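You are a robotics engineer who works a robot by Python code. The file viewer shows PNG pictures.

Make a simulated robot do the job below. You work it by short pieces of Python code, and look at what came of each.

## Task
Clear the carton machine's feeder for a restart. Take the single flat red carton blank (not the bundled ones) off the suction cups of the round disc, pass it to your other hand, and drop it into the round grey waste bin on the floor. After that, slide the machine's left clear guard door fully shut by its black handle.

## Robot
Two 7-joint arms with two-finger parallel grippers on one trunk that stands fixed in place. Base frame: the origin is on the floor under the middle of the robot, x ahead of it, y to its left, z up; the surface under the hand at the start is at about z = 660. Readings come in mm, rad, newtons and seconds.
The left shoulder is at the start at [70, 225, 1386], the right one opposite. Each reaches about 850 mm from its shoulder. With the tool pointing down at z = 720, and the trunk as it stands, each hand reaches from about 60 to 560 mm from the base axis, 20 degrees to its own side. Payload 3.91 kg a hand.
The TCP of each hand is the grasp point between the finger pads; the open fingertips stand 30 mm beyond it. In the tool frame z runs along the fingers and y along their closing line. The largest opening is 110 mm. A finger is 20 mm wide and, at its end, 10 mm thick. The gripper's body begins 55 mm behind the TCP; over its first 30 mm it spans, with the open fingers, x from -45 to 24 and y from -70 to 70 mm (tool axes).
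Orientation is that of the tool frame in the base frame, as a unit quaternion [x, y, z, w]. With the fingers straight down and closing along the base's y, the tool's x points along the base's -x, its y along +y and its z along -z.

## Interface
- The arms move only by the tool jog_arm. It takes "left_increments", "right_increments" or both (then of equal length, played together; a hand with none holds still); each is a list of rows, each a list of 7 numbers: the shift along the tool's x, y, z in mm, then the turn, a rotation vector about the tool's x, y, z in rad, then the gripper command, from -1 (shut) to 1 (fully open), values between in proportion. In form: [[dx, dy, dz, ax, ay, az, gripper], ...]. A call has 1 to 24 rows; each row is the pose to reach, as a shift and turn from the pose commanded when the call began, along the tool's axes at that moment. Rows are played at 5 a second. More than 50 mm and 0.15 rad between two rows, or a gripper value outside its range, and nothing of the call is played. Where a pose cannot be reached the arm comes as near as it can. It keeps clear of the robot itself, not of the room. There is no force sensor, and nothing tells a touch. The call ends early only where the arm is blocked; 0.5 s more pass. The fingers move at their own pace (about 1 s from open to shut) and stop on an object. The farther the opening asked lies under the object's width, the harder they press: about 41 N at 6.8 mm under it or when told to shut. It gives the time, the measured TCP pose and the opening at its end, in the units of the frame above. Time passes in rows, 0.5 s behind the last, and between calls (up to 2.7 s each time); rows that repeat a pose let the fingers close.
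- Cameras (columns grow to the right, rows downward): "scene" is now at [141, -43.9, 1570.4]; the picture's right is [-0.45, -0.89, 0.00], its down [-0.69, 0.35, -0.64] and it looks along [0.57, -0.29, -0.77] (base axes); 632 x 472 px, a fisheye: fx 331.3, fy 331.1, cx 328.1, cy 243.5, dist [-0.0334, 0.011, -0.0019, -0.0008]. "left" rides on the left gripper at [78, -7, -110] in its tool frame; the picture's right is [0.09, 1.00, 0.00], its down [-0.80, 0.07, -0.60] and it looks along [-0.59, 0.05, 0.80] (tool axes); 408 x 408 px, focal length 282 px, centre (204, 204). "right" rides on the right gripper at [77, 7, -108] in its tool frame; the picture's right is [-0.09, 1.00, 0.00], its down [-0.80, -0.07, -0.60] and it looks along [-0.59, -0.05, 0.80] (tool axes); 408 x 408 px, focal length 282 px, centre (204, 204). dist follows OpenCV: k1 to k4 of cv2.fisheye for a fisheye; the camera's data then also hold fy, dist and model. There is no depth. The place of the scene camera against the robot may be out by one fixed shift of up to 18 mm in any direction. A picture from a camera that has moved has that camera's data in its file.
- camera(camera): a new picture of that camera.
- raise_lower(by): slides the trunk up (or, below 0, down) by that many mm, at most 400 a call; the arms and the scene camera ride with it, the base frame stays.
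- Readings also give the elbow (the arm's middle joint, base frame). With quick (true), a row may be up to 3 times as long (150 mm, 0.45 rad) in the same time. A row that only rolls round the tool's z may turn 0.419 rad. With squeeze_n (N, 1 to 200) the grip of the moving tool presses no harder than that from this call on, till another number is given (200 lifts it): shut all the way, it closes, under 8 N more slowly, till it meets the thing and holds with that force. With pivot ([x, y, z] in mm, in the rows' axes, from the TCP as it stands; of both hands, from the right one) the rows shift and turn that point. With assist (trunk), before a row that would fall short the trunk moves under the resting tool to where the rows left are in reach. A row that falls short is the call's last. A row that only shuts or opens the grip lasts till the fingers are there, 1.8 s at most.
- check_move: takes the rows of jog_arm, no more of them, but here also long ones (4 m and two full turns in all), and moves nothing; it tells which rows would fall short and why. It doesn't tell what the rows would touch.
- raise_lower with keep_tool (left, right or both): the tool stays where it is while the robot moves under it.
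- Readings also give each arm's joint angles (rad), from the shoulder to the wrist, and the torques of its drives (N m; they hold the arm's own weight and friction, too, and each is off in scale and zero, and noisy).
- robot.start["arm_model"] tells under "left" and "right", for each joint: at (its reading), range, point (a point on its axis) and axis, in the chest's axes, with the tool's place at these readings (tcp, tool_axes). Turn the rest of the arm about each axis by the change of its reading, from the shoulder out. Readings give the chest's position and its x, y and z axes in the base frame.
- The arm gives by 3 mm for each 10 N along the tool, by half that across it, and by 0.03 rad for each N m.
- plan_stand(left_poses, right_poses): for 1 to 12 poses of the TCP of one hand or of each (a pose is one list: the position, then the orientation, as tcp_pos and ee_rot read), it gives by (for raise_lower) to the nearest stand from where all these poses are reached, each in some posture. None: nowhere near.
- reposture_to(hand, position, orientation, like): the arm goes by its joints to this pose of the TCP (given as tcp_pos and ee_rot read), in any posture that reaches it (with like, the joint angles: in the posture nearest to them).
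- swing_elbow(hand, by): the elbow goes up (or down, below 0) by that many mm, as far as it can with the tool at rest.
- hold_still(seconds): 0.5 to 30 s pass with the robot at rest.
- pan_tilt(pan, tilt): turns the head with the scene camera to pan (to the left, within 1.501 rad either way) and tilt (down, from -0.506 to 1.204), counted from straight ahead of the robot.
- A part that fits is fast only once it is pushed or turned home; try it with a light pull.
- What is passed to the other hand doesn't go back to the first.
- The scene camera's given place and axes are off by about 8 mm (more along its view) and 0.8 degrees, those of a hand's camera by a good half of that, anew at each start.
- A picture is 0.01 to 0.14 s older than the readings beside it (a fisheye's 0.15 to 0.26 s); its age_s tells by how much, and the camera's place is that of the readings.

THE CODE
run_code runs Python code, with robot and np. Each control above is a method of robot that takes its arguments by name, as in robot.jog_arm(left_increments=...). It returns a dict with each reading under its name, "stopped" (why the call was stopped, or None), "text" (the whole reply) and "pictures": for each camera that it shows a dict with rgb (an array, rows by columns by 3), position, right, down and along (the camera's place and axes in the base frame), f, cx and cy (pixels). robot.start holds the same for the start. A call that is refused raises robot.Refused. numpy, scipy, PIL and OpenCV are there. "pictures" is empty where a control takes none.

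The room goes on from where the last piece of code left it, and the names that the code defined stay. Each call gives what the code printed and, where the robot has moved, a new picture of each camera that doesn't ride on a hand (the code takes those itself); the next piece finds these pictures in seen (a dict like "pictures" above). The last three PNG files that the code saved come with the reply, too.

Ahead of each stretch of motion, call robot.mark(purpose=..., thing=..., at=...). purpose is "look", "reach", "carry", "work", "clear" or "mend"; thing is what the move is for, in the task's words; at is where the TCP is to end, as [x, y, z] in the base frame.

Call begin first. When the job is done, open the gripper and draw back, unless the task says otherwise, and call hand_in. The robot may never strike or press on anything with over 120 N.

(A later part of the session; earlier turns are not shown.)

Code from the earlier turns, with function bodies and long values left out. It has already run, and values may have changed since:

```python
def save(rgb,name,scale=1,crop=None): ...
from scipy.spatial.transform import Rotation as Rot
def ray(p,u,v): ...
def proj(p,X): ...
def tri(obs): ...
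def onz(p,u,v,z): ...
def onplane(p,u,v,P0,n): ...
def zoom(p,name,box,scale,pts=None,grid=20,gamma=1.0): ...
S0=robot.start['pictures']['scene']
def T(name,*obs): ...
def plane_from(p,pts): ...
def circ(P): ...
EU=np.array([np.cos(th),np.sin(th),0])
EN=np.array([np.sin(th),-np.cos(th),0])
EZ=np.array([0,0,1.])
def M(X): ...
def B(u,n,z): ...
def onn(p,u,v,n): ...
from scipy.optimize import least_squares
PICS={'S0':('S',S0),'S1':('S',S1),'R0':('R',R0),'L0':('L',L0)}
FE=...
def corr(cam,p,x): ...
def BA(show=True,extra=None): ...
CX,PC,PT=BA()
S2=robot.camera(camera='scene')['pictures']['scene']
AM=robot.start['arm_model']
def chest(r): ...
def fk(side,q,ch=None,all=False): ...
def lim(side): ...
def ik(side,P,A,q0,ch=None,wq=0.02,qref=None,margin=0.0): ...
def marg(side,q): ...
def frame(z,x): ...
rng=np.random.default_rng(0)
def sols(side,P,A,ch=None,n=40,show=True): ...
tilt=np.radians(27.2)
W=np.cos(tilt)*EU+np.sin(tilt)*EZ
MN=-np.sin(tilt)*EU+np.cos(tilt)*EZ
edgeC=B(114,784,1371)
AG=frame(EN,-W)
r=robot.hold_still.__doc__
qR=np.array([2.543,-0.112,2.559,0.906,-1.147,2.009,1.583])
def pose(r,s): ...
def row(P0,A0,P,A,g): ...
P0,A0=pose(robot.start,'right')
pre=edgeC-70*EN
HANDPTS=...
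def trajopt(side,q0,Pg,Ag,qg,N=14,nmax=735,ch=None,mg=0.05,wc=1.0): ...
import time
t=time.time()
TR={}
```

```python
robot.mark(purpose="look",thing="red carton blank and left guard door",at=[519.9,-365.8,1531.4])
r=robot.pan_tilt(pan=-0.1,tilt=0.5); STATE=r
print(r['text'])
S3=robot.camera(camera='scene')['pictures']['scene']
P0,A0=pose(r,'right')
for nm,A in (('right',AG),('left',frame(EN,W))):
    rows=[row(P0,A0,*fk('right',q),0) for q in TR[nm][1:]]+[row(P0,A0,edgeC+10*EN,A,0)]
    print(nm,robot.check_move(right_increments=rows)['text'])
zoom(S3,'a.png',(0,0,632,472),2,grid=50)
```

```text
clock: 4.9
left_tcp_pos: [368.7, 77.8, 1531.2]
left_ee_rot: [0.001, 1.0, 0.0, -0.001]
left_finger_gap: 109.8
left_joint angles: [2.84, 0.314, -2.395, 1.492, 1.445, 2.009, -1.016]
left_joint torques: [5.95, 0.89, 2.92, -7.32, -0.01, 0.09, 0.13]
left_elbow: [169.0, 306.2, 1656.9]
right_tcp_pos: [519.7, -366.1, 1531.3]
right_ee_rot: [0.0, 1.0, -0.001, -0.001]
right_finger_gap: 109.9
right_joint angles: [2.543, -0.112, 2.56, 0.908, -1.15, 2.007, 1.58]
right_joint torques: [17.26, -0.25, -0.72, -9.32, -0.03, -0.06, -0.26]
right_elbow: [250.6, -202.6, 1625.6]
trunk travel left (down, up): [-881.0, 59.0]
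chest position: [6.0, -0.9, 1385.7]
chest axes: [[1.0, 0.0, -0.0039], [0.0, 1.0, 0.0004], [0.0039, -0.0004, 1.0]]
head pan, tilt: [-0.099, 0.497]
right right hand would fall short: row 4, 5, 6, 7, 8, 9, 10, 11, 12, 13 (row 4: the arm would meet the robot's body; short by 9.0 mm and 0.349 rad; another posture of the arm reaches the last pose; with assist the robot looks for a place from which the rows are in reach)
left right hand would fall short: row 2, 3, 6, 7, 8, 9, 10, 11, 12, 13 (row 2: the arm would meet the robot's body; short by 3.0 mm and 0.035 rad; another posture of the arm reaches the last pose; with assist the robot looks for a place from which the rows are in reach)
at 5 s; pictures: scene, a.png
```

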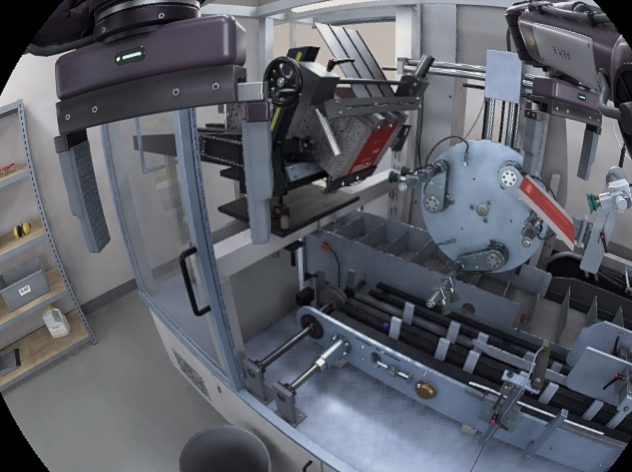

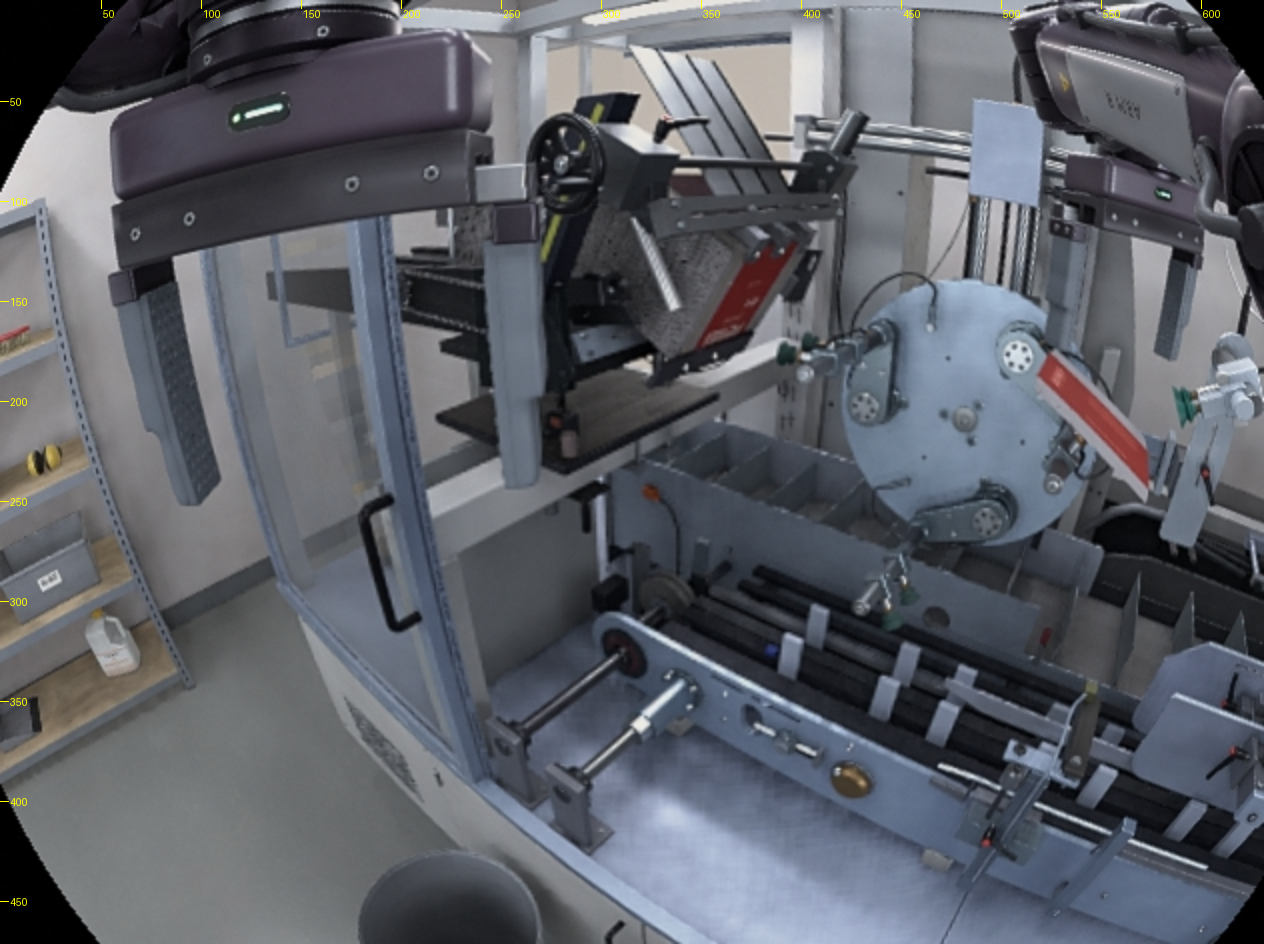

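```python
_rng={s:np.array(AM[s]['range']) for s in AM}
J2MIN=-0.13
def lim(side):
    l=_rng[side].copy(); l[1,0]=J2MIN; return l
for nm,A,qg in (('right',AG,[0.5,0.2,-0.12,1.96,1.14,-0.69,-1.7]),('left',frame(EN,W),[0.5,0.2,-0.12,1.96,1.14,-0.69,1.44])):
    Q,c=trajopt('right',qR,edgeC-80*EN,A,np.array(qg),N=14,mg=0.1); TR[nm]=Q
    print(nm,c)
    for q in Q:
        p,a,pts,_=fk('right',q,all=True); print(q.round(2),M(p).round(),M(a[:,2]).round(2),M(a[:,0]).round(2),pts[3].round())
    rows=[row(P0,A0,*fk('right',q),0) for q in Q[1:]]+[row(P0,A0,edgeC+10*EN,A,0)]
    print(robot.check_move(right_increments=rows)['text'])
# same posture family, hand yawed
for yaw in (15,25):
    Ay=Rot.from_rotvec(MN*np.radians(yaw)).as_matrix()@frame(EN,W)
    pg=edgeC+10*EN; pp=pg-90*Ay[:,2]
    q,e,er=ik('right',pp,Ay,np.array([2.26,-0.1,2.5,1.74,-0.55,-0.41,-0.09])); print(yaw,q.round(2),e,er)
    Q,c=trajopt('right',qR,pp,Ay,q,N=10,mg=0.02); TR[yaw]=Q; print(c)
    for q in Q:
        p,a,pts,_=fk('right',q,all=True); print(q.round(2),M(p).round(),M(a[:,2]).round(2),M(a[:,0]).round(2),pts[3].round())
    rows=[row(P0,A0,*fk('right',q),0) for q in Q[1:]]+[row(P0,A0,pg,Ay,0)]
    print(robot.check_move(right_increments=rows)['text'])
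```

```text
right 10.599286076196643
[ 2.54 -0.11  2.56  0.91 -1.15  2.    1.58] [ 112.  622. 1534.] [-0.  0. -1.] [-0.71 -0.7  -0.  ] [ 253. -203. 1624.]
[ 2.53 -0.1   2.43  0.98 -0.72  2.    1.62] [  55.  633. 1521.] [-0.2  -0.14 -0.97] [-0.81 -0.53  0.24] [ 256. -210. 1622.]
[ 2.49 -0.09  2.28  1.06 -0.29  1.96  1.67] [  -2.  644. 1508.] [-0.41 -0.24 -0.88] [-0.83 -0.31  0.47] [ 263. -215. 1617.]
[ 2.23 -0.13  1.93  1.05 -0.13  2.01  1.33] [ -51.  649. 1503.] [-0.65 -0.37 -0.66] [-0.7  -0.03  0.71] [ 312. -205. 1564.]
[ 1.69 -0.13  1.33  1.08 -0.38  2.01  0.51] [ -76.  644. 1506.] [-0.84 -0.48 -0.25] [-0.41  0.25  0.88] [ 368. -206. 1428.]
[ 1.32 -0.07  1.    1.18 -0.41  1.94  0.1 ] [ -66.  631. 1500.] [-0.82 -0.55  0.15] [-0.19  0.51  0.84] [ 365. -220. 1322.]
[ 1.03 -0.05  0.81  1.33 -0.38  1.82 -0.16] [ -45.  614. 1488.] [-0.71 -0.53  0.46] [-0.09  0.72  0.69] [ 335. -226. 1243.]
[ 0.78 -0.04  0.7   1.48 -0.27  1.62 -0.31] [ -24.  610. 1476.] [-0.55 -0.41  0.73] [-0.06  0.89  0.46] [ 293. -225. 1183.]
[ 0.58 -0.04  0.61  1.59 -0.12  1.38 -0.42] [  -3.  622. 1462.] [-0.37 -0.2   0.9 ] [-0.11  0.98  0.17] [ 249. -226. 1144.]
[ 0.41 -0.04  0.53  1.72 -0.    1.1  -0.55] [  18.  636. 1448.] [-0.22  0.06  0.97] [-0.22  0.97 -0.11] [ 206. -223. 1117.]
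[ 0.27 -0.04  0.43  1.85  0.12  0.78 -0.7 ] [  39.  651. 1434.] [-0.1   0.34  0.94] [-0.36  0.87 -0.35] [ 168. -222. 1101.]
[ 0.18 -0.03  0.32  1.97  0.25  0.43 -0.88] [  60.  665. 1419.] [-0.02  0.6   0.8 ] [-0.51  0.68 -0.52] [ 144. -222. 1094.]
[ 0.18 -0.03  0.21  2.06  0.42  0.06 -1.12] [  79.  678. 1403.] [0.02 0.82 0.58] [-0.66  0.45 -0.6 ] [ 143. -222. 1094.]
[ 0.28 -0.03  0.1   2.09  0.66 -0.3  -1.45] [  98.  690. 1387.] [0.02 0.95 0.3 ] [-0.79  0.2  -0.58] [ 172. -218. 1103.]
[ 0.48 -0.04  0.02  2.01  1.01 -0.56 -1.86] [ 114.  704. 1371.] [0. 1. 0.] [-0.89  0.   -0.46] [ 226. -215. 1129.]
right hand would fall short: row 10 (row 10: joint 6 at its end (1 is at the shoulder); short by 25.0 mm and 5.149 rad; another posture of the arm reaches the last pose; with assist the robot looks for a place from which the rows are in reach)
left 9.015038487126416
[ 2.54 -0.11  2.56  0.91 -1.15  2.    1.58] [ 112.  622. 1534.] [-0.  0. -1.] [-0.71 -0.7  -0.  ] [ 253. -203. 1624.]
[ 2.54 -0.12  2.38  1.   -0.92  1.96  1.53] [  41.  635. 1533.] [-0.18 -0.04 -0.98] [-0.75 -0.64  0.16] [ 252. -204. 1624.]
[ 2.46 -0.12  2.14  1.04 -0.74  1.94  1.41] [ -29.  647. 1533.] [-0.36 -0.1  -0.93] [-0.74 -0.57  0.35] [ 269. -207. 1611.]
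[ 2.2  -0.13  1.76  1.06 -0.69  1.98  1.08] [ -88.  644. 1539.] [-0.59 -0.22 -0.77] [-0.63 -0.47  0.62] [ 315. -206. 1561.]
[ 1.84 -0.12  1.38  1.09 -0.63  1.94  0.84] [-105.  640. 1544.] [-0.83 -0.36 -0.42] [-0.32 -0.3   0.9 ] [ 359. -210. 1470.]
[ 1.56 -0.08  1.14  1.14 -0.43  1.84  0.84] [-102.  644. 1545.] [-0.88 -0.47 -0.02] [ 0.03 -0.1   0.99] [ 371. -219. 1391.]
[ 1.32 -0.09  0.96  1.27 -0.03  1.67  1.09] [ -91.  646. 1542.] [-0.83 -0.45  0.34] [0.34 0.09 0.94] [ 365. -214. 1324.]
[ 1.06 -0.09  0.7   1.43  0.5   1.39  1.4 ] [ -76.  650. 1532.] [-0.76 -0.26  0.6 ] [0.55 0.24 0.8 ] [ 340. -210. 1254.]
[ 0.83 -0.06  0.44  1.56  0.8   1.06  1.48] [ -53.  657. 1515.] [-0.73  0.01  0.69] [0.66 0.29 0.69] [ 305. -216. 1198.]
[ 0.67 -0.04  0.26  1.7   0.93  0.75  1.45] [ -26.  661. 1493.] [-0.69  0.28  0.67] [0.72 0.3  0.62] [ 273. -219. 1164.]
[ 0.57 -0.03  0.12  1.82  1.01  0.47  1.39] [   1.  664. 1470.] [-0.62  0.53  0.58] [0.78 0.28 0.56] [ 249. -218. 1144.]
[ 0.51 -0.03  0.02  1.92  1.07  0.2   1.33] [  30.  669. 1447.] [-0.5   0.73  0.46] [0.82 0.24 0.52] [ 234. -218. 1133.]
[ 0.48  0.   -0.05  1.98  1.12 -0.07  1.3 ] [  58.  678. 1422.] [-0.35  0.88  0.31] [0.86 0.17 0.48] [ 226. -225. 1129.]
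[ 0.47  0.05 -0.08  2.    1.14 -0.35  1.3 ] [  86.  691. 1397.] [-0.18  0.97  0.16] [0.88 0.09 0.46] [ 224. -239. 1128.]
[ 0.47  0.09 -0.07  2.    1.1  -0.63  1.35] [ 114.  704. 1371.] [-0.  1.  0.] [0.89 0.   0.46] [ 225. -252. 1129.]
right hand would fall short: row 9, 13 (row 9: the arm would meet the robot's body; short by 15.0 mm and 0.14 rad; another posture of the arm reaches the last pose; with assist the robot looks for a place from which the rows are in reach)
15 [ 2.57 -0.13  2.57  2.16  0.05 -1.12 -0.78] 19.493161664939368 0.1747382450204287
68.8960275031107
[ 2.54 -0.11  2.56  0.91 -1.15  2.    1.58] [ 112.  622. 1534.] [-0.  0. -1.] [-0.71 -0.7  -0.  ] [ 253. -203. 1624.]
[ 2.55 -0.11  2.57  0.97 -0.85  1.88  1.48] [  90.  638. 1519.] [-0.17 -0.01 -0.99] [-0.9  -0.4   0.16] [ 252. -204. 1625.]
[ 2.6  -0.12  2.57  1.09 -0.49  1.71  1.44] [  70.  654. 1503.] [-0.31  0.04 -0.95] [-0.95 -0.04  0.31] [ 240. -201. 1633.]
[ 2.73 -0.13  2.57  1.32 -0.08  1.44  1.45] [  55.  666. 1479.] [-0.29  0.18 -0.94] [-0.89  0.31  0.33] [ 207. -199. 1653.]
[ 2.84 -0.13  2.57  1.53  0.04  1.15  1.17] [  44.  673. 1453.] [-0.16  0.32 -0.93] [-0.71  0.62  0.34] [ 176. -197. 1666.]
[ 2.91 -0.13  2.57  1.73  0.06  0.8   0.83] [  38.  687. 1426.] [-0.04  0.49 -0.87] [-0.44  0.77  0.46] [ 156. -197. 1673.]
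[ 2.96 -0.13  2.57  1.93  0.08  0.41  0.48] [  36.  693. 1399.] [ 0.08  0.65 -0.75] [-0.12  0.76  0.64] [ 142. -197. 1677.]
[ 2.97 -0.13  2.57  2.12  0.11 -0.02  0.13] [  39.  690. 1374.] [ 0.19  0.79 -0.58] [0.17 0.56 0.81] [ 139. -197. 1677.]
[ 2.94 -0.13  2.57  2.27  0.16 -0.46 -0.27] [  46.  680. 1369.] [ 0.29  0.89 -0.35] [0.45 0.19 0.87] [ 148. -197. 1675.]
[ 2.79 -0.12  2.57  2.29  0.2  -0.86 -0.62] [  63.  684. 1365.] [ 0.36  0.92 -0.12] [ 0.67 -0.17  0.73] [ 190. -199. 1661.]
[ 2.57 -0.13  2.57  2.17  0.14 -1.14 -0.86] [  88.  709. 1362.] [0.43 0.9  0.07] [ 0.8  -0.42  0.42] [ 247. -197. 1628.]
right hand would fall short: row 3, 4, 5, 6, 7, 8, 9, 10, 11 (row 3: joint 3, 5 at its end (1 is at the shoulder); short by 5.0 mm and 0.052 rad; another posture of the arm reaches the last pose; with assist the robot looks for a place from which the rows are in reach)
25 [ 2.56  0.21  2.57  2.11  0.72 -1.3  -1.65] 2.820365784491623 0.02466499013177964
9.529156982309164
[ 2.54 -0.11  2.56  0.91 -1.15  2.    1.58] [ 112.  622. 1534.] [-0.  0. -1.] [-0.71 -0.7  -0.  ] [ 253. -203. 1624.]
[ 2.55 -0.11  2.57  0.97 -0.84  1.87  1.47] [  88.  638. 1518.] [-0.18 -0.01 -0.98] [-0.91 -0.39  0.17] [ 251. -204. 1626.]
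[ 2.61 -0.12  2.57  1.11 -0.47  1.69  1.43] [  65.  655. 1501.] [-0.31  0.04 -0.95] [-0.95 -0.02  0.31] [ 237. -201. 1635.]
[ 2.75 -0.12  2.57  1.36 -0.08  1.4   1.4 ] [  48.  666. 1476.] [-0.27  0.19 -0.94] [-0.88  0.35  0.32] [ 200. -199. 1656.]
[ 2.87 -0.13  2.57  1.59  0.02  1.08  1.1 ] [  36.  675. 1449.] [-0.14  0.36 -0.92] [-0.67  0.65  0.35] [ 168. -198. 1669.]
[ 2.94 -0.13  2.57  1.8   0.04  0.69  0.74] [  29.  689. 1420.] [-0.02  0.55 -0.84] [-0.38  0.77  0.51] [ 148. -198. 1675.]
[ 2.97 -0.13  2.57  2.    0.05  0.24  0.39] [  28.  698. 1393.] [ 0.09  0.73 -0.68] [-0.07  0.68  0.73] [ 139. -198. 1677.]
[ 2.97 -0.13  2.57  2.22  0.09 -0.28  0.04] [  30.  688. 1373.] [ 0.21  0.87 -0.44] [0.22 0.4  0.89] [ 139. -197. 1677.]
[ 2.88 -0.09  2.55  2.3   0.16 -0.72 -0.35] [  40.  684. 1366.] [ 0.31  0.93 -0.2 ] [0.47 0.03 0.88] [ 166. -209. 1671.]
[ 2.75  0.08  2.55  2.27  0.37 -1.1  -0.98] [  56.  689. 1360.] [0.38 0.92 0.03] [ 0.66 -0.3   0.7 ] [ 199. -260. 1655.]
[ 2.56  0.21  2.57  2.11  0.75 -1.3  -1.68] [  79.  712. 1354.] [0.4  0.89 0.2 ] [ 0.79 -0.45  0.41] [ 245. -300. 1620.]
right hand would fall short: row 3, 4, 5, 6, 7, 8, 9, 10, 11 (row 3: joint 3, 5 at its end (1 is at the shoulder); short by 10.0 mm and 0.122 rad; another posture of the arm reaches the last pose; with assist the robot looks for a place from which the rows are in reach)
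at 5 s; pictures: scene
```

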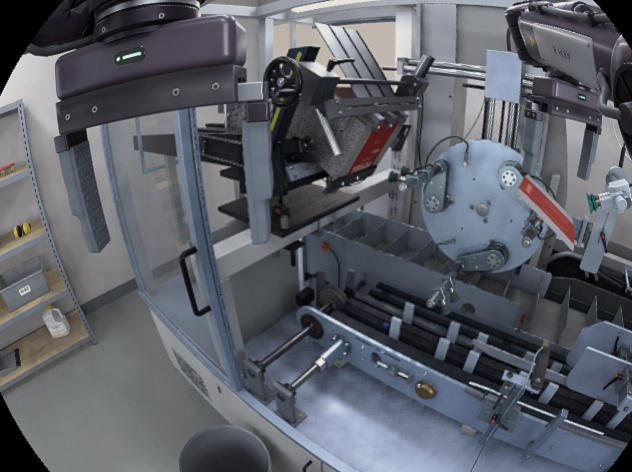

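```python
def rows_from(P0,A0,poses,gs):
    out=[]; prev=np.zeros(3)
    for (P,A),g in zip(poses,gs):
        rv=Rot.from_matrix(A0.T@A).as_rotvec(); n=np.linalg.norm(rv)
        if n>1e-6:
            c=[rv*(1+2*np.pi*k/n) for k in (0,-1,1)]; rv=min(c,key=lambda x:np.linalg.norm(x-prev))
        prev=rv; out.append([float(x) for x in (*(A0.T@(P-P0)),*rv,g)])
    return out
def trajopt2(side,q0,Pg,Ag,vias,N=14,nmax=745,ch=None,mg=0.08,wp=1.0,wr=5.0,nfev=40):
    lo,hi=lim(side).T
    K=np.vstack([q0]+vias); s=np.linspace(0,1,len(K))
    Q0=np.array([[np.interp((i+1)/N,s,K[:,j]) for j in range(7)] for i in range(N)])
    def f(z):
        Q=np.vstack([q0,z.reshape(N,7)]); F=[fk(side,q,ch) for q in Q]
        P=np.array([a for a,b in F]); out=[(np.diff(Q,axis=0)*np.array([1,1,1,1,.7,.7,.5])).ravel(),wp*np.diff(P,axis=0).ravel()/60]
        out.append(np.ravel([Rot.from_matrix(F[i][1].T@F[i+1][1]).as_rotvec() for i in range(N)])*wr)
        out.append(np.ravel([np.maximum(0,((p+HANDPTS@a.T)@EN)-nmax) for p,a in F[1:]])/10)
        out.append((F[-1][0]-Pg)/2); out.append(Rot.from_matrix(F[-1][1].T@Ag).as_rotvec()*50)
        out.append(np.ravel([np.maximum(0,mg-np.minimum(q-lo,hi-q)) for q in Q[2:]])*5)
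        return np.concatenate(out)
    s=least_squares(f,np.clip(Q0,lo+1e-3,hi-1e-3).ravel(),bounds=(np.tile(lo,N),np.tile(hi,N)),max_nfev=nfev)
    return np.vstack([q0,s.x.reshape(N,7)]),s.cost
def showQ(side,Q,ch=None):
    F=[fk(side,q,ch,all=True) for q in Q]
    for q,(p,a,pts,_) in zip(Q,F): print(q.round(2),M(p).round(),M(a[:,2]).round(2),M(a[:,0]).round(2),pts[3].round())
    print('len',sum(np.linalg.norm(F[i+1][0]-F[i][0]) for i in range(len(F)-1)),'rot',sum(Rot.from_matrix(F[i][1].T@F[i+1][1]).magnitude() for i in range(len(F)-1)))
for nm,A,vias in (('r1',AG,[[2.4,-0.1,2.2,1.5,0,0,0.5],[1.5,-0.05,1.4,1.9,0.3,-1.4,-0.6],[0.5,0.2,-0.12,1.96,1.14,-0.69,-1.7]]),
                  ('l1',frame(EN,W),[[2.4,-0.1,2.2,1.5,0,0,0.5],[1.5,-0.05,1.4,1.9,0.3,-1.4,0.6],[0.5,0.2,-0.12,1.96,1.14,-0.69,1.44]])):
    Q,c=trajopt2('right',qR,edgeC-80*EN,A,[np.array(v) for v in vias],N=14); TR[nm]=Q
    print(nm,c); showQ('right',Q)
    rows=rows_from(P0,A0,[fk('right',q) for q in Q[1:]]+[(edgeC+10*EN,A)],[0]*30)
    print(robot.check_move(right_increments=rows)['text'])
```

```text
r1 28.248124512597975
[ 2.54 -0.11  2.56  0.91 -1.15  2.    1.58] [ 112.  622. 1534.] [-0.  0. -1.] [-0.71 -0.7  -0.  ] [ 253. -203. 1624.]
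[ 2.56 -0.08  2.46  1.08 -0.67  1.98  1.69] [  43.  624. 1504.] [-0.2  -0.22 -0.96] [-0.8  -0.53  0.28] [ 248. -214. 1629.]
[ 2.5  -0.07  2.29  1.19 -0.19  1.97  1.76] [ -25.  624. 1474.] [-0.41 -0.39 -0.83] [-0.8  -0.29  0.53] [ 260. -219. 1619.]
[ 2.27 -0.1   2.01  1.23  0.07  1.99  1.54] [ -83.  624. 1458.] [-0.6  -0.53 -0.6 ] [-0.71  0.01  0.7 ] [ 305. -213. 1574.]
[ 1.92 -0.12  1.65  1.22  0.16  2.    1.11] [-117.  625. 1460.] [-0.72 -0.63 -0.27] [-0.57  0.33  0.75] [ 353. -209. 1487.]
[ 1.58 -0.12  1.33  1.27  0.34  1.92  0.81] [-126.  622. 1466.] [-0.76 -0.65  0.09] [-0.44  0.61  0.66] [ 371. -207. 1393.]
[ 1.28 -0.12  1.04  1.37  0.82  1.76  0.85] [-119.  614. 1469.] [-0.72 -0.54  0.43] [-0.34  0.82  0.46] [ 361. -205. 1310.]
[ 0.94 -0.04  0.7   1.41  1.11  1.54  0.68] [ -92.  620. 1459.] [-0.64 -0.38  0.67] [-0.31  0.92  0.22] [ 323. -226. 1222.]
[0.64 0.06 0.44 1.5  1.03 1.28 0.24] [ -61.  634. 1446.] [-0.53 -0.17  0.83] [-0.34  0.94 -0.03] [ 264. -251. 1157.]
[ 0.41  0.15  0.26  1.62  0.95  1.01 -0.14] [ -28.  648. 1434.] [-0.41  0.08  0.91] [-0.4   0.88 -0.26] [ 207. -275. 1123.]
[ 0.26  0.22  0.13  1.76  0.89  0.71 -0.46] [   4.  661. 1421.] [-0.29  0.35  0.89] [-0.48  0.75 -0.45] [ 165. -293. 1109.]
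[ 0.18  0.26  0.05  1.89  0.85  0.38 -0.74] [  35.  672. 1409.] [-0.18  0.61  0.78] [-0.59  0.57 -0.58] [ 142. -303. 1104.]
[ 0.18  0.25 -0.01  2.    0.85  0.03 -1.02] [  64.  684. 1397.] [-0.09  0.81  0.57] [-0.7   0.36 -0.62] [ 143. -300. 1104.]
[ 0.28  0.21 -0.06  2.04  0.91 -0.33 -1.35] [  91.  694. 1384.] [-0.03  0.95  0.31] [-0.8   0.16 -0.58] [ 171. -286. 1109.]
[ 0.47  0.11 -0.08  1.99  1.11 -0.63 -1.77] [ 114.  704. 1371.] [0. 1. 0.] [-0.89  0.   -0.46] [ 224. -258. 1129.]
len 535.8224454897776 rot 5.0602546170149
every row is in reach
l1 16.3828893864188
[ 2.54 -0.11  2.56  0.91 -1.15  2.    1.58] [ 112.  622. 1534.] [-0.  0. -1.] [-0.71 -0.7  -0.  ] [ 253. -203. 1624.]
[ 2.61 -0.07  2.56  1.03 -0.94  1.86  1.52] [  59.  636. 1523.] [-0.11 -0.02 -0.99] [-0.83 -0.55  0.11] [ 236. -215. 1637.]
[ 2.66 -0.05  2.5   1.15 -0.68  1.74  1.48] [   7.  649. 1512.] [-0.22 -0.03 -0.97] [-0.9  -0.37  0.22] [ 223. -221. 1645.]
[ 2.68 -0.06  2.39  1.25 -0.41  1.63  1.45] [ -42.  661. 1500.] [-0.32 -0.02 -0.95] [-0.93 -0.18  0.32] [ 217. -221. 1649.]
[ 2.66 -0.08  2.21  1.33 -0.05  1.54  1.45] [ -90.  671. 1491.] [-0.42  0.01 -0.91] [-0.91  0.02  0.42] [ 222. -217. 1646.]
[ 2.55 -0.12  1.93  1.38  0.5   1.4   1.58] [-134.  674. 1485.] [-0.52  0.05 -0.85] [-0.83  0.21  0.52] [ 244. -207. 1631.]
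[ 2.21 -0.13  1.42  1.36  1.2   1.05  1.75] [-167.  678. 1478.] [-0.62  0.13 -0.77] [-0.69  0.38  0.62] [ 309. -206. 1568.]
[ 1.77 -0.13  0.92  1.52  1.41  0.56  1.55] [-179.  678. 1468.] [-0.71  0.28 -0.64] [-0.47  0.49  0.73] [ 362. -203. 1459.]
[ 1.43 -0.12  0.65  1.73  1.43  0.23  1.36] [-167.  680. 1455.] [-0.75  0.45 -0.48] [-0.2   0.54  0.82] [ 369. -202. 1359.]
[ 1.14 -0.11  0.47  1.89  1.43 -0.01  1.27] [-136.  683. 1441.] [-0.71  0.62 -0.33] [0.07 0.52 0.85] [ 351. -202. 1278.]
[ 0.91 -0.09  0.32  1.99  1.42 -0.19  1.24] [ -94.  688. 1426.] [-0.62  0.76 -0.2 ] [0.3  0.46 0.83] [ 319. -206. 1218.]
[ 0.74 -0.06  0.2   2.03  1.36 -0.32  1.26] [ -45.  696. 1411.] [-0.49  0.87 -0.11] [0.51 0.38 0.77] [ 288. -211. 1179.]
[ 0.62 -0.06  0.12  2.04  1.27 -0.41  1.27] [   7.  701. 1397.] [-0.34  0.94 -0.05] [0.67 0.27 0.69] [ 261. -211. 1154.]
[ 0.53 -0.05  0.06  2.03  1.15 -0.49  1.28] [  60.  703. 1384.] [-0.17  0.99 -0.01] [0.8  0.15 0.58] [ 240. -211. 1138.]
[ 0.48 -0.03  0.01  2.01  1.02 -0.57  1.29] [ 114.  704. 1371.] [-0.  1. -0.] [0.89 0.   0.46] [ 226. -217. 1129.]
len 618.5476203193602 rot 3.4156525654532386
right hand would fall short: row 10, 11, 12, 13, 14, 15 (row 10: the arm would meet the robot's body; short by 33.0 mm and 0.192 rad; another posture of the arm reaches the last pose; with assist the robot looks for a place from which the rows are in reach)
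at 5 s; pictures: scene
```

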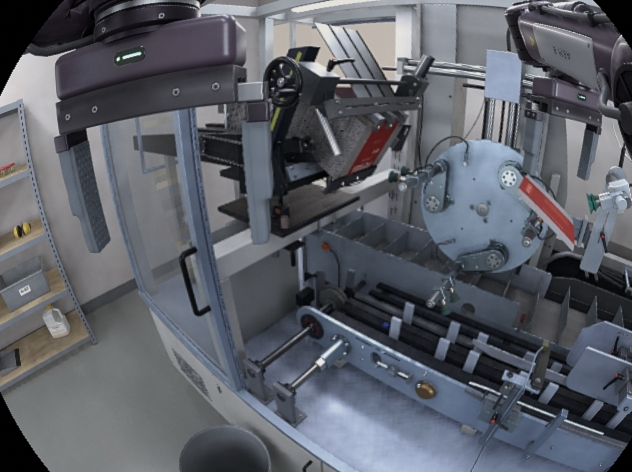

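```python
S3c=corr('S',S3,CX)
zoom(S3,'a.png',(500,150,632,290),8)
zoom(S0,'b.png',(440,0,632,280),4)
zoom(S3,'c.png',(160,220,260,330),9)
for n in ('bNR','rNR','rFR','rNL','rFL','rodup','gold','reddot','bolt'): print(n,proj(S3c,PT[n]))
```

```text
bNR [571.866 251.134]
rNR [573.18  244.038]
rFR [572.417 223.944]
rNL [517.885 187.167]
rFL [524.405 175.986]
rodup [525.315 242.153]
gold [424.315 389.831]
reddot [491.072 420.437]
bolt [536.118 379.872]
at 5 s; pictures: a.png, b.png, c.png
```

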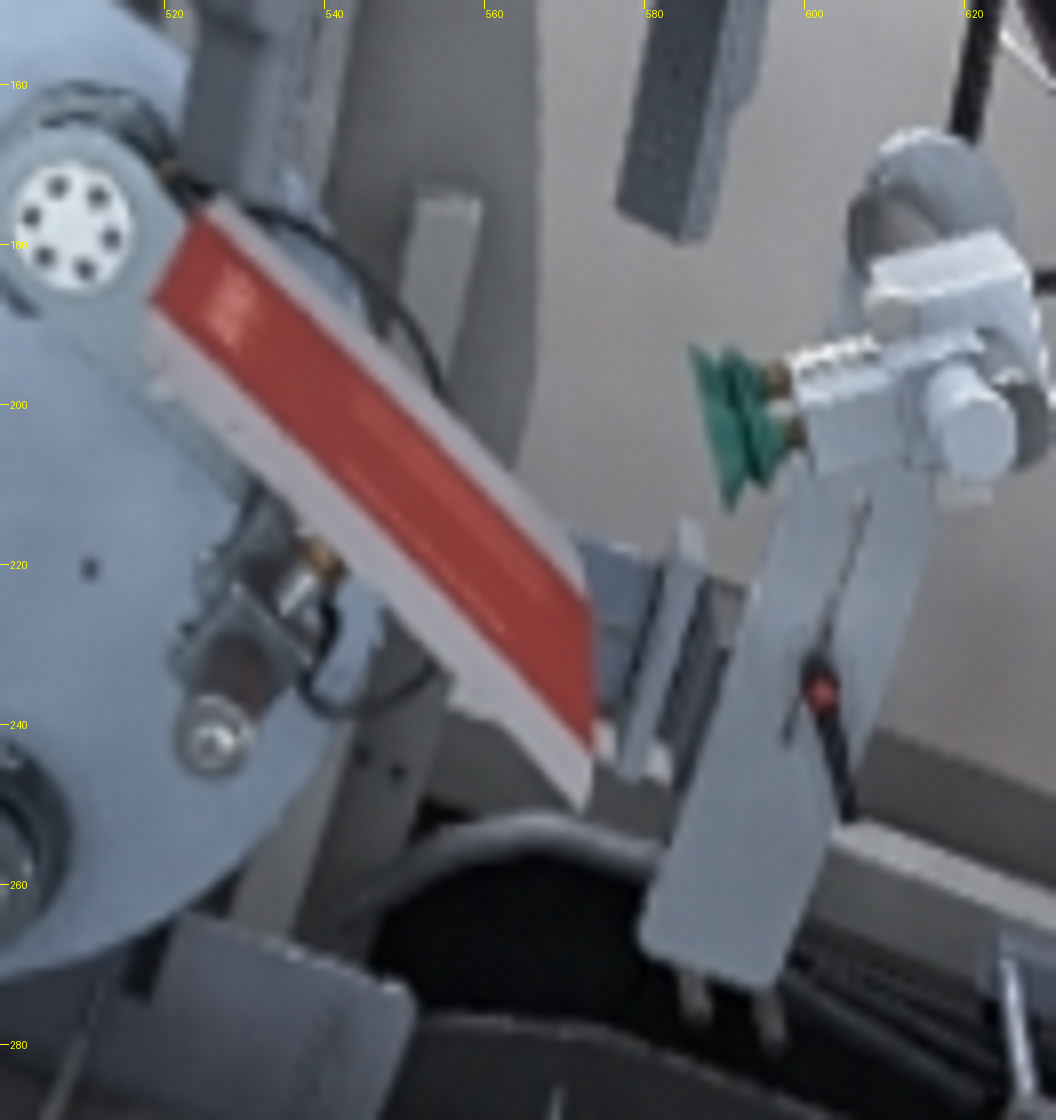

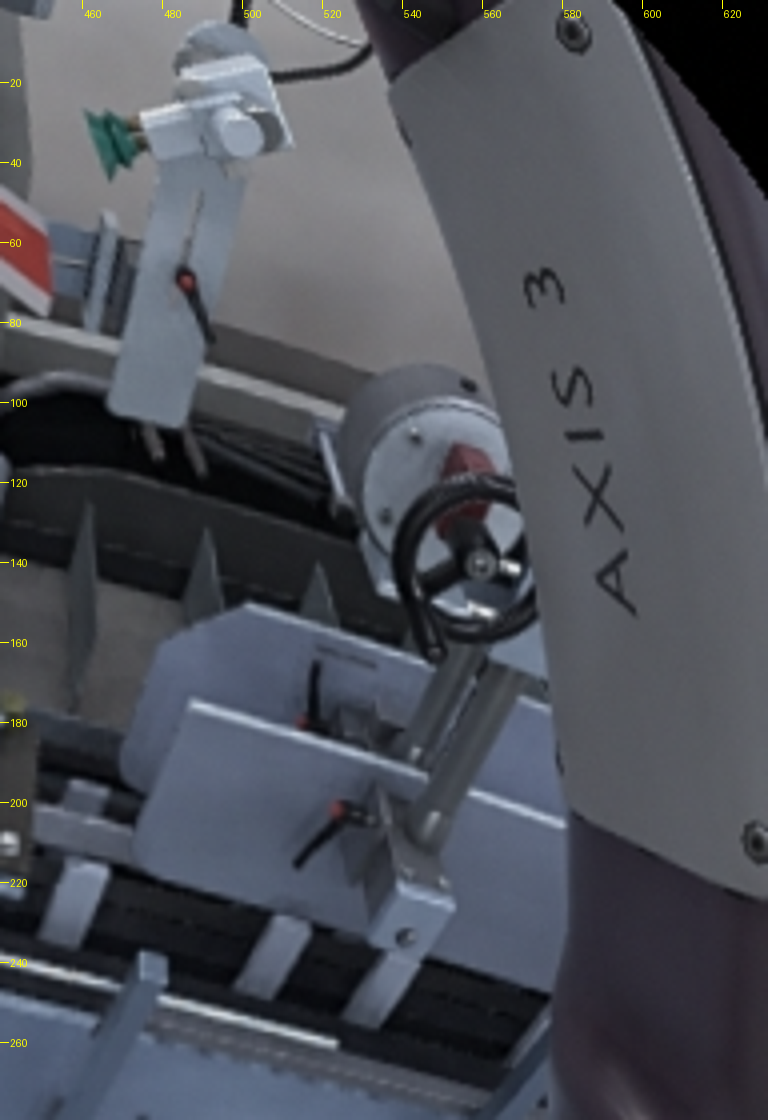

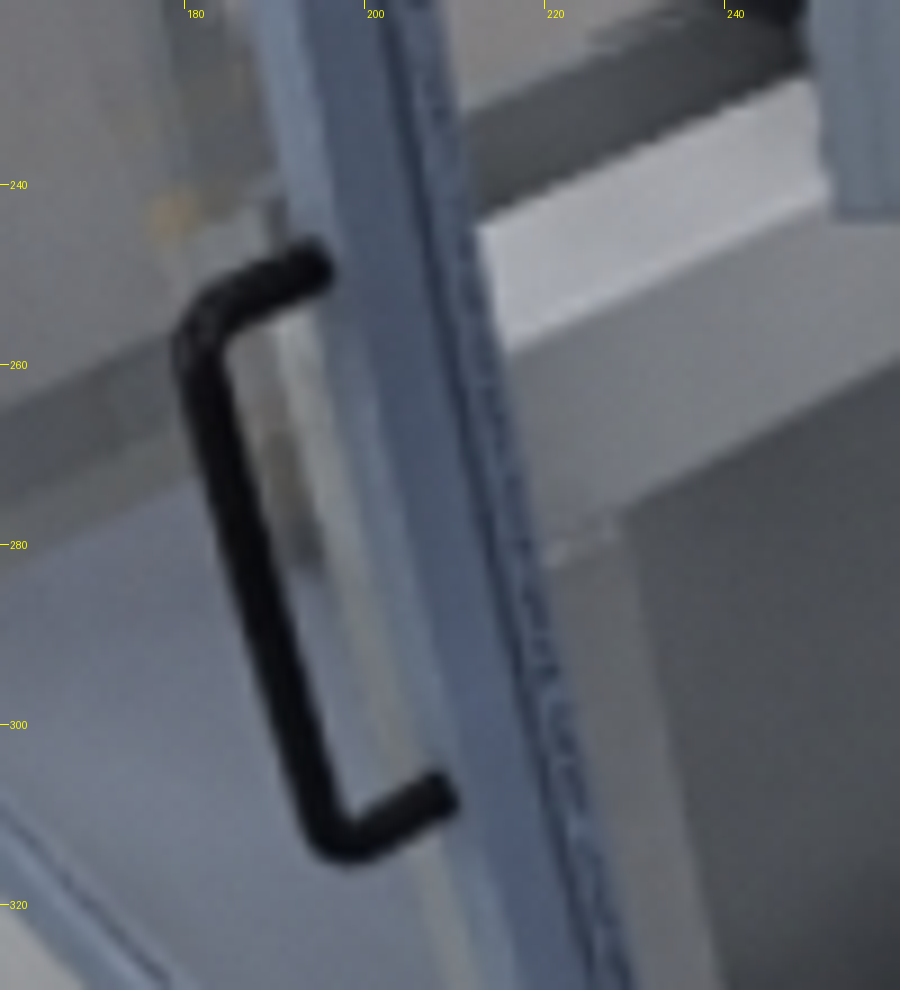

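```python
PICS['S3']=('S',S3); PICS['S2']=('S',S2)
for n,uv in {'bNR':(572.2,251),'rNR':(573.6,243.7),'rFR':(573.3,225),'rNL':(518,186.7),'rFL':(524.3,175.5),'rodup':(525.7,241.8),'gold':(425,390),'reddot':(493.3,420.3)}.items(): FE[n]['S3']=uv
FE['gold']['S2']=(125,355.5); FE['reddot']['S2']=(184,326.5); FE['rodup']['S2']=(74,178)
FE['runit']={'S0':(499,33),'S3':(621.5,204)}
FE['rdot2']={'S0':(486,69.5),'S3':(602,236)}
FE['gcup']={'S0':(467,44.5),'S3':(590.5,213)}
FE['hfootT']={'S0':(75,165),'S1':(78,344.5),'S3':(195,249)}
FE['hfootB']={'S0':(105,219),'S1':(103,402),'S3':(209,307.3)}
FE['hbendT']={'S0':(64.5,177),'S1':(66.7,353),'S3':(181.5,256.5)}
FE['hbendB']={'S0':(95,229),'S1':(93,409),'S3':(197.3,313.3)}
FE['rdot3']={'S0':(523.5,201.5),'S1':(526,392),'S3':(616.5,376)}
CX,PC,PT=BA()
for n in (650,700,750,800): print('handwheel if n',n,onn(PC['S0'],559,141,n))
```

```text
cam [ -0.34    0.531   5.78    0.004   0.006   0.003   0.445   1.097   3.173  -0.004   0.003   0.001  -1.295  -0.902 -11.233  -0.002   0.001  -0.005   7.327
   3.833 -13.282]
reddot [ 44.5 674.2 898.5] {'S0': [0.3, 0.1], 'S1': [-0.0, 0.1], 'R0': [0.2, 0.0], 'S3': [-1.0, 0.1], 'S2': [0.2, -1.2]}
bolt [  -5.6  723.  1040.6] {'S0': [0.1, -0.1], 'S1': [-0.1, 0.1], 'R0': [-0.0, 0.0]}
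hole [  64.8  719.9 1027.5] {'S0': [-0.1, 0.1], 'S1': [0.2, -0.1], 'R0': [0.1, 0.0]}
ycube [   2.8  840.2 1054.1] {'S0': [-0.2, -0.2], 'S1': [-0.1, 0.2], 'R0': [-0.2, -0.1]}
gold [261.1 748.1 799.7] {'S0': [0.1, 0.1], 'S1': [-0.1, -0.1], 'R0': [0.3, 0.1], 'L0': [0.4, -0.1], 'S3': [0.2, 0.0], 'S2': [0.3, -0.6]}
wdot [280.8 753.5 865.4] {'S0': [-0.0, 0.1], 'S1': [-0.2, -0.3], 'R0': [-0.2, -0.2]}
rodlow [ 328.3  786.4 1077.7] {'S0': [0.6, -0.2], 'S1': [-0.1, 0.6], 'R0': [0.3, 0.4]}
rodup [ 142.   789.8 1317.6] {'S0': [-0.2, -0.1], 'S1': [0.3, 0.0], 'R0': [-0.3, -0.1], 'S3': [0.3, -0.0], 'S2': [-0.9, 0.6]}
cupn [ 295.9  845.5 1032.4] {'S0': [0.6, 0.0], 'S1': [0.1, 0.4], 'R0': [0.5, 0.6]}
cupf [ 296.4  910.2 1035.8] {'S0': [0.3, -0.0], 'S1': [0.2, 0.3], 'R0': [0.3, 0.4]}
wrod [149.8 742.1 921.5] {'S0': [0.3, 0.1], 'S1': [-0.2, -0.1], 'R0': [0.1, 0.1]}
pbolt [540.  504.7 696.2] {'S0': [0.2, 0.2], 'L0': [-0.1, 0.3], 'R0': [0.1, 0.0]}
pcorn [528.3 521.2 685.2] {'S0': [-0.2, 0.2], 'L0': [-0.3, 0.1], 'R0': [-0.0, 0.0]}
dfoot [751.4 426.6 705.5] {'S0': [-1.4, -0.4], 'L0': [-0.1, -0.0], 'R0': [-0.8, -0.8]}
cabseam [400.8 439.8 642.2] {'S0': [-0.0, 0.1], 'L0': [-0.1, 0.0]}
cabseam2 [395.  432.8 187.9] {'S0': [0.1, -0.2], 'L0': [0.2, -0.1]}
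bNR [  39.5  782.8 1335.9] {'S0': [-0.6, 0.4], 'S1': [-0.0, -0.3], 'R0': [-0.1, -0.2], 'S3': [0.1, -0.3]}
rNR [  36.2  825.2 1335.3] {'S0': [-0.6, 0.4], 'S1': [-0.4, -0.4], 'R0': [-0.3, -0.3], 'S3': [0.1, -0.1]}
rFR [  38.3  947.4 1336.9] {'S0': [0.2, 0.9], 'S1': [-0.1, -0.1], 'R0': [-0.1, -0.2], 'S3': [-0.4, -1.1]}
bFR [  42.1  991.4 1337.6] {'S0': [0.4, -0.4], 'S1': [0.6, 0.8], 'R0': [0.4, 0.4]}
rNL [ 189.2  829.7 1414.2] {'S0': [-0.3, 0.1], 'S1': [0.2, -0.1], 'S3': [0.2, 0.0]}
rFL [ 188.9  943.3 1416.5] {'S0': [0.0, 0.2], 'S1': [-0.3, -0.1], 'S3': [0.3, 0.0]}
runit [ -37.3  804.  1454.3] {'S0': [0.0, -0.0], 'S3': [-0.0, 0.0]}
rdot2 [ -61.  1012.7 1312.6] {'S0': [-0.1, 0.1], 'S3': [0.1, -0.0]}
gcup [  14.1  865.  1399.2] {'S0': [0.1, -0.1], 'S3': [-0.1, 0.0]}
hfootT [ 777.   429.7 1231.2] {'S0': [-0.0, 0.1], 'S1': [0.1, 0.4], 'S3': [-0.0, -0.5]}
hfootB [ 776.5  429.9 1053. ] {'S0': [-0.1, 0.1], 'S1': [0.0, 0.0], 'S3': [0.1, -0.1]}
hbendT [ 781.8  392.8 1225.6] {'S0': [-0.0, 0.2], 'S1': [0.0, 0.4], 'S3': [0.1, -0.7]}
hbendB [ 768.8  388.4 1061.8] {'S0': [0.4, -0.1], 'S1': [-0.3, 0.3], 'S3': [-0.0, -0.2]}
rdot3 [-216.1  795.5 1078.7] {'S0': [0.6, 0.2], 'S1': [-0.4, 0.2], 'S3': [-0.1, -0.5]}
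handwheel if n 650 [-162.628  650.    1331.647]
handwheel if n 700 [-186.136  700.    1310.203]
handwheel if n 750 [-209.644  750.    1288.76 ]
handwheel if n 800 [-233.152  800.    1267.316]
at 5 s; pictures: none, as the robot has not moved
```

```python
from scipy.spatial.transform import Slerp
def dense(poses,dp=25,dr=0.1):
    out=[poses[0]]; idx=[0]
    for (P1,A1),(P2,A2) in zip(poses[:-1],poses[1:]):
        rv=Rot.from_matrix(A1.T@A2).as_rotvec(); k=int(max(1,np.ceil(np.linalg.norm(P2-P1)/dp),np.ceil(np.linalg.norm(rv)/dr)))
        for i in range(1,k+1): out.append((P1+(P2-P1)*i/k,A1@Rot.from_rotvec(rv*i/k).as_matrix()))
        idx.append(len(out)-1)
    return out,idx
def track(side,q0,poses,ch=None,l=None):
    l=_rng[side] if l is None else l
    q=np.array(q0,float); out=[]; err=[]
    for P,A in poses:
        for it in range(4):
            p,a,pts,ax=fk(side,q,ch,all=True)
            e=np.r_[(P-p)/1000,Rot.from_matrix(A@a.T).as_rotvec()*0.3]
            J=np.vstack([np.cross(ax,p-pts).T/1000,ax.T*0.3]); free=np.ones(7,bool); dq=np.zeros(7)
            for k in range(4):
                Jf=J[:,free]; ee=e-J[:,~free]@dq[~free]
                dq[free]=Jf.T@np.linalg.solve(Jf@Jf.T+1e-5*np.eye(6),ee)
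                bad=free&((q+dq<l[:,0])|(q+dq>l[:,1]))
                if not bad.any(): break
                dq[bad]=(np.clip(q+dq,l[:,0],l[:,1])-q)[bad]; free&=~bad
            q=np.clip(q+dq,l[:,0],l[:,1])
        p,a=fk(side,q,ch); out.append(q.copy()); err.append((np.linalg.norm(P-p),Rot.from_matrix(A@a.T).magnitude()))
    return np.array(out),np.array(err)
for nm in ('r1','l1','left'):
    ps,idx=dense([fk('right',q) for q in TR[nm]])
    Qe,er=track('right',qR,ps); print(nm)
    for j,i in enumerate(idx): print(j,Qe[i].round(2),er[i].round(2),fk('right',Qe[i],all=True)[2][3].round())
```

```text
r1
0 [ 2.54 -0.11  2.56  0.91 -1.15  2.    1.58] [0. 0.] [ 253. -203. 1624.]
1 [ 2.54 -0.09  2.43  1.07 -0.71  2.01  1.62] [0. 0.] [ 253. -211. 1624.]
2 [ 2.44 -0.1   2.23  1.18 -0.35  2.    1.56] [0. 0.] [ 273. -210. 1607.]
3 [ 2.27 -0.1   2.01  1.23  0.05  1.99  1.52] [0. 0.] [ 306. -213. 1572.]
4 [ 1.89 -0.13  1.63  1.23  0.09  1.99  1.02] [0. 0.] [ 356. -208. 1479.]
5 [ 1.62 -0.12  1.37  1.26  0.44  1.94  0.93] [0. 0.] [ 370. -208. 1405.]
6 [ 1.28 -0.12  1.04  1.37  0.83  1.76  0.86] [0. 0.] [ 361. -205. 1311.]
7 [ 0.95 -0.04  0.69  1.39  1.16  1.54  0.73] [0. 0.] [ 325. -227. 1225.]
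8 [0.65 0.15 0.32 1.43 1.31 1.21 0.43] [0. 0.] [ 265. -276. 1162.]
9 [0.42 0.3  0.08 1.56 1.26 0.89 0.02] [0. 0.] [ 205. -317. 1133.]
10 [ 0.27  0.4  -0.04  1.71  1.17  0.6  -0.33] [0. 0.] [ 164. -342. 1125.]
11 [ 0.19  0.45 -0.11  1.86  1.09  0.28 -0.64] [0. 0.] [ 143. -354. 1124.]
12 [ 0.2   0.44 -0.15  1.97  1.04 -0.06 -0.94] [0. 0.] [ 144. -351. 1123.]
13 [ 0.29  0.38 -0.17  2.03  1.06 -0.41 -1.27] [0. 0.] [ 171. -333. 1124.]
14 [ 0.48  0.27 -0.19  1.98  1.22 -0.72 -1.69] [0. 0.] [ 223. -302. 1138.]
l1
0 [ 2.54 -0.11  2.56  0.91 -1.15  2.    1.58] [0. 0.] [ 253. -203. 1624.]
1 [ 2.58 -0.09  2.51  1.01 -1.01  1.91  1.43] [0. 0.] [ 245. -211. 1630.]
2 [ 2.6  -0.07  2.45  1.1  -0.87  1.79  1.27] [0. 0.] [ 239. -217. 1635.]
3 [ 2.62 -0.06  2.39  1.19 -0.75  1.67  1.12] [0. 0.] [ 234. -222. 1638.]
4 [ 2.62 -0.06  2.31  1.27 -0.63  1.54  0.96] [0. 0.] [ 233. -223. 1639.]
5 [ 2.62 -0.08  2.23  1.38 -0.53  1.4   0.8 ] [0. 0.] [ 232. -216. 1640.]
6 [ 2.61 -0.13  2.17  1.5  -0.46  1.2   0.66] [0. 0.] [ 233. -202. 1638.]
7 [ 2.61 -0.24  2.17  1.69 -0.41  0.92  0.56] [0. 0.] [ 231. -171. 1634.]
8 [ 2.59 -0.36  2.2   1.87 -0.39  0.64  0.52] [0. 0.] [ 232. -135. 1623.]
9 [ 2.63 -0.4   2.38  2.   -0.53  0.36  0.43] [0. 0.] [ 222. -122. 1624.]
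10 [ 2.64 -0.4   2.55  2.08 -0.66  0.14  0.38] [0. 0.] [ 220. -119. 1624.]
11 [ 2.55 -0.4   2.57  2.07 -0.65 -0.06  0.31] [20.89  0.01] [ 240. -118. 1610.]
12 [ 2.48 -0.4   2.57  2.05 -0.61 -0.25  0.22] [40.24  0.03] [ 256. -118. 1597.]
13 [ 2.43 -0.4   2.57  2.02 -0.54 -0.43  0.08] [53.25  0.06] [ 267. -118. 1587.]
14 [ 2.4  -0.4   2.57  1.98 -0.43 -0.58 -0.12] [58.8   0.09] [ 273. -118. 1581.]
left
0 [ 2.54 -0.11  2.56  0.91 -1.15  2.    1.58] [0. 0.] [ 253. -203. 1624.]
1 [ 2.54 -0.12  2.39  1.   -0.91  1.95  1.54] [0. 0.] [ 252. -204. 1625.]
2 [ 2.48 -0.12  2.18  1.06 -0.68  1.92  1.49] [0. 0.] [ 263. -207. 1616.]
3 [ 2.32 -0.15  1.88  1.11 -0.42  1.89  1.42] [0. 0.] [ 294. -199. 1586.]
4 [ 1.99 -0.19  1.52  1.15 -0.16  1.86  1.38] [0. 0.] [ 343. -188. 1508.]
5 [ 1.66 -0.15  1.21  1.17  0.04  1.81  1.33] [0. 0.] [ 369. -200. 1419.]
6 [ 1.34 -0.1   0.95  1.27  0.17  1.67  1.27] [0. 0.] [ 366. -210. 1330.]
7 [ 1.07 -0.13  0.78  1.45  0.23  1.4   1.2 ] [0. 0.] [ 340. -202. 1254.]
8 [ 0.9  -0.23  0.7   1.62  0.25  1.13  1.14] [0. 0.] [ 311. -171. 1214.]
9 [ 0.79 -0.36  0.64  1.77  0.26  0.88  1.09] [0. 0.] [ 284. -131. 1196.]
10 [ 0.65 -0.4   0.46  1.88  0.46  0.63  1.13] [0. 0.] [ 255. -117. 1174.]
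11 [ 0.56 -0.4   0.32  1.97  0.61  0.36  1.13] [0. 0.] [ 234. -114. 1159.]
12 [ 0.51 -0.4   0.25  2.02  0.69  0.1   1.11] [0. 0.] [ 224. -113. 1153.]
13 [ 0.51 -0.4   0.23  2.05  0.73 -0.16  1.09] [0. 0.] [ 224. -113. 1153.]
14 [ 0.55 -0.4   0.27  2.04  0.73 -0.42  1.08] [0. 0.] [ 232. -113. 1158.]
at 5 s; pictures: none, as the robot has not moved
```

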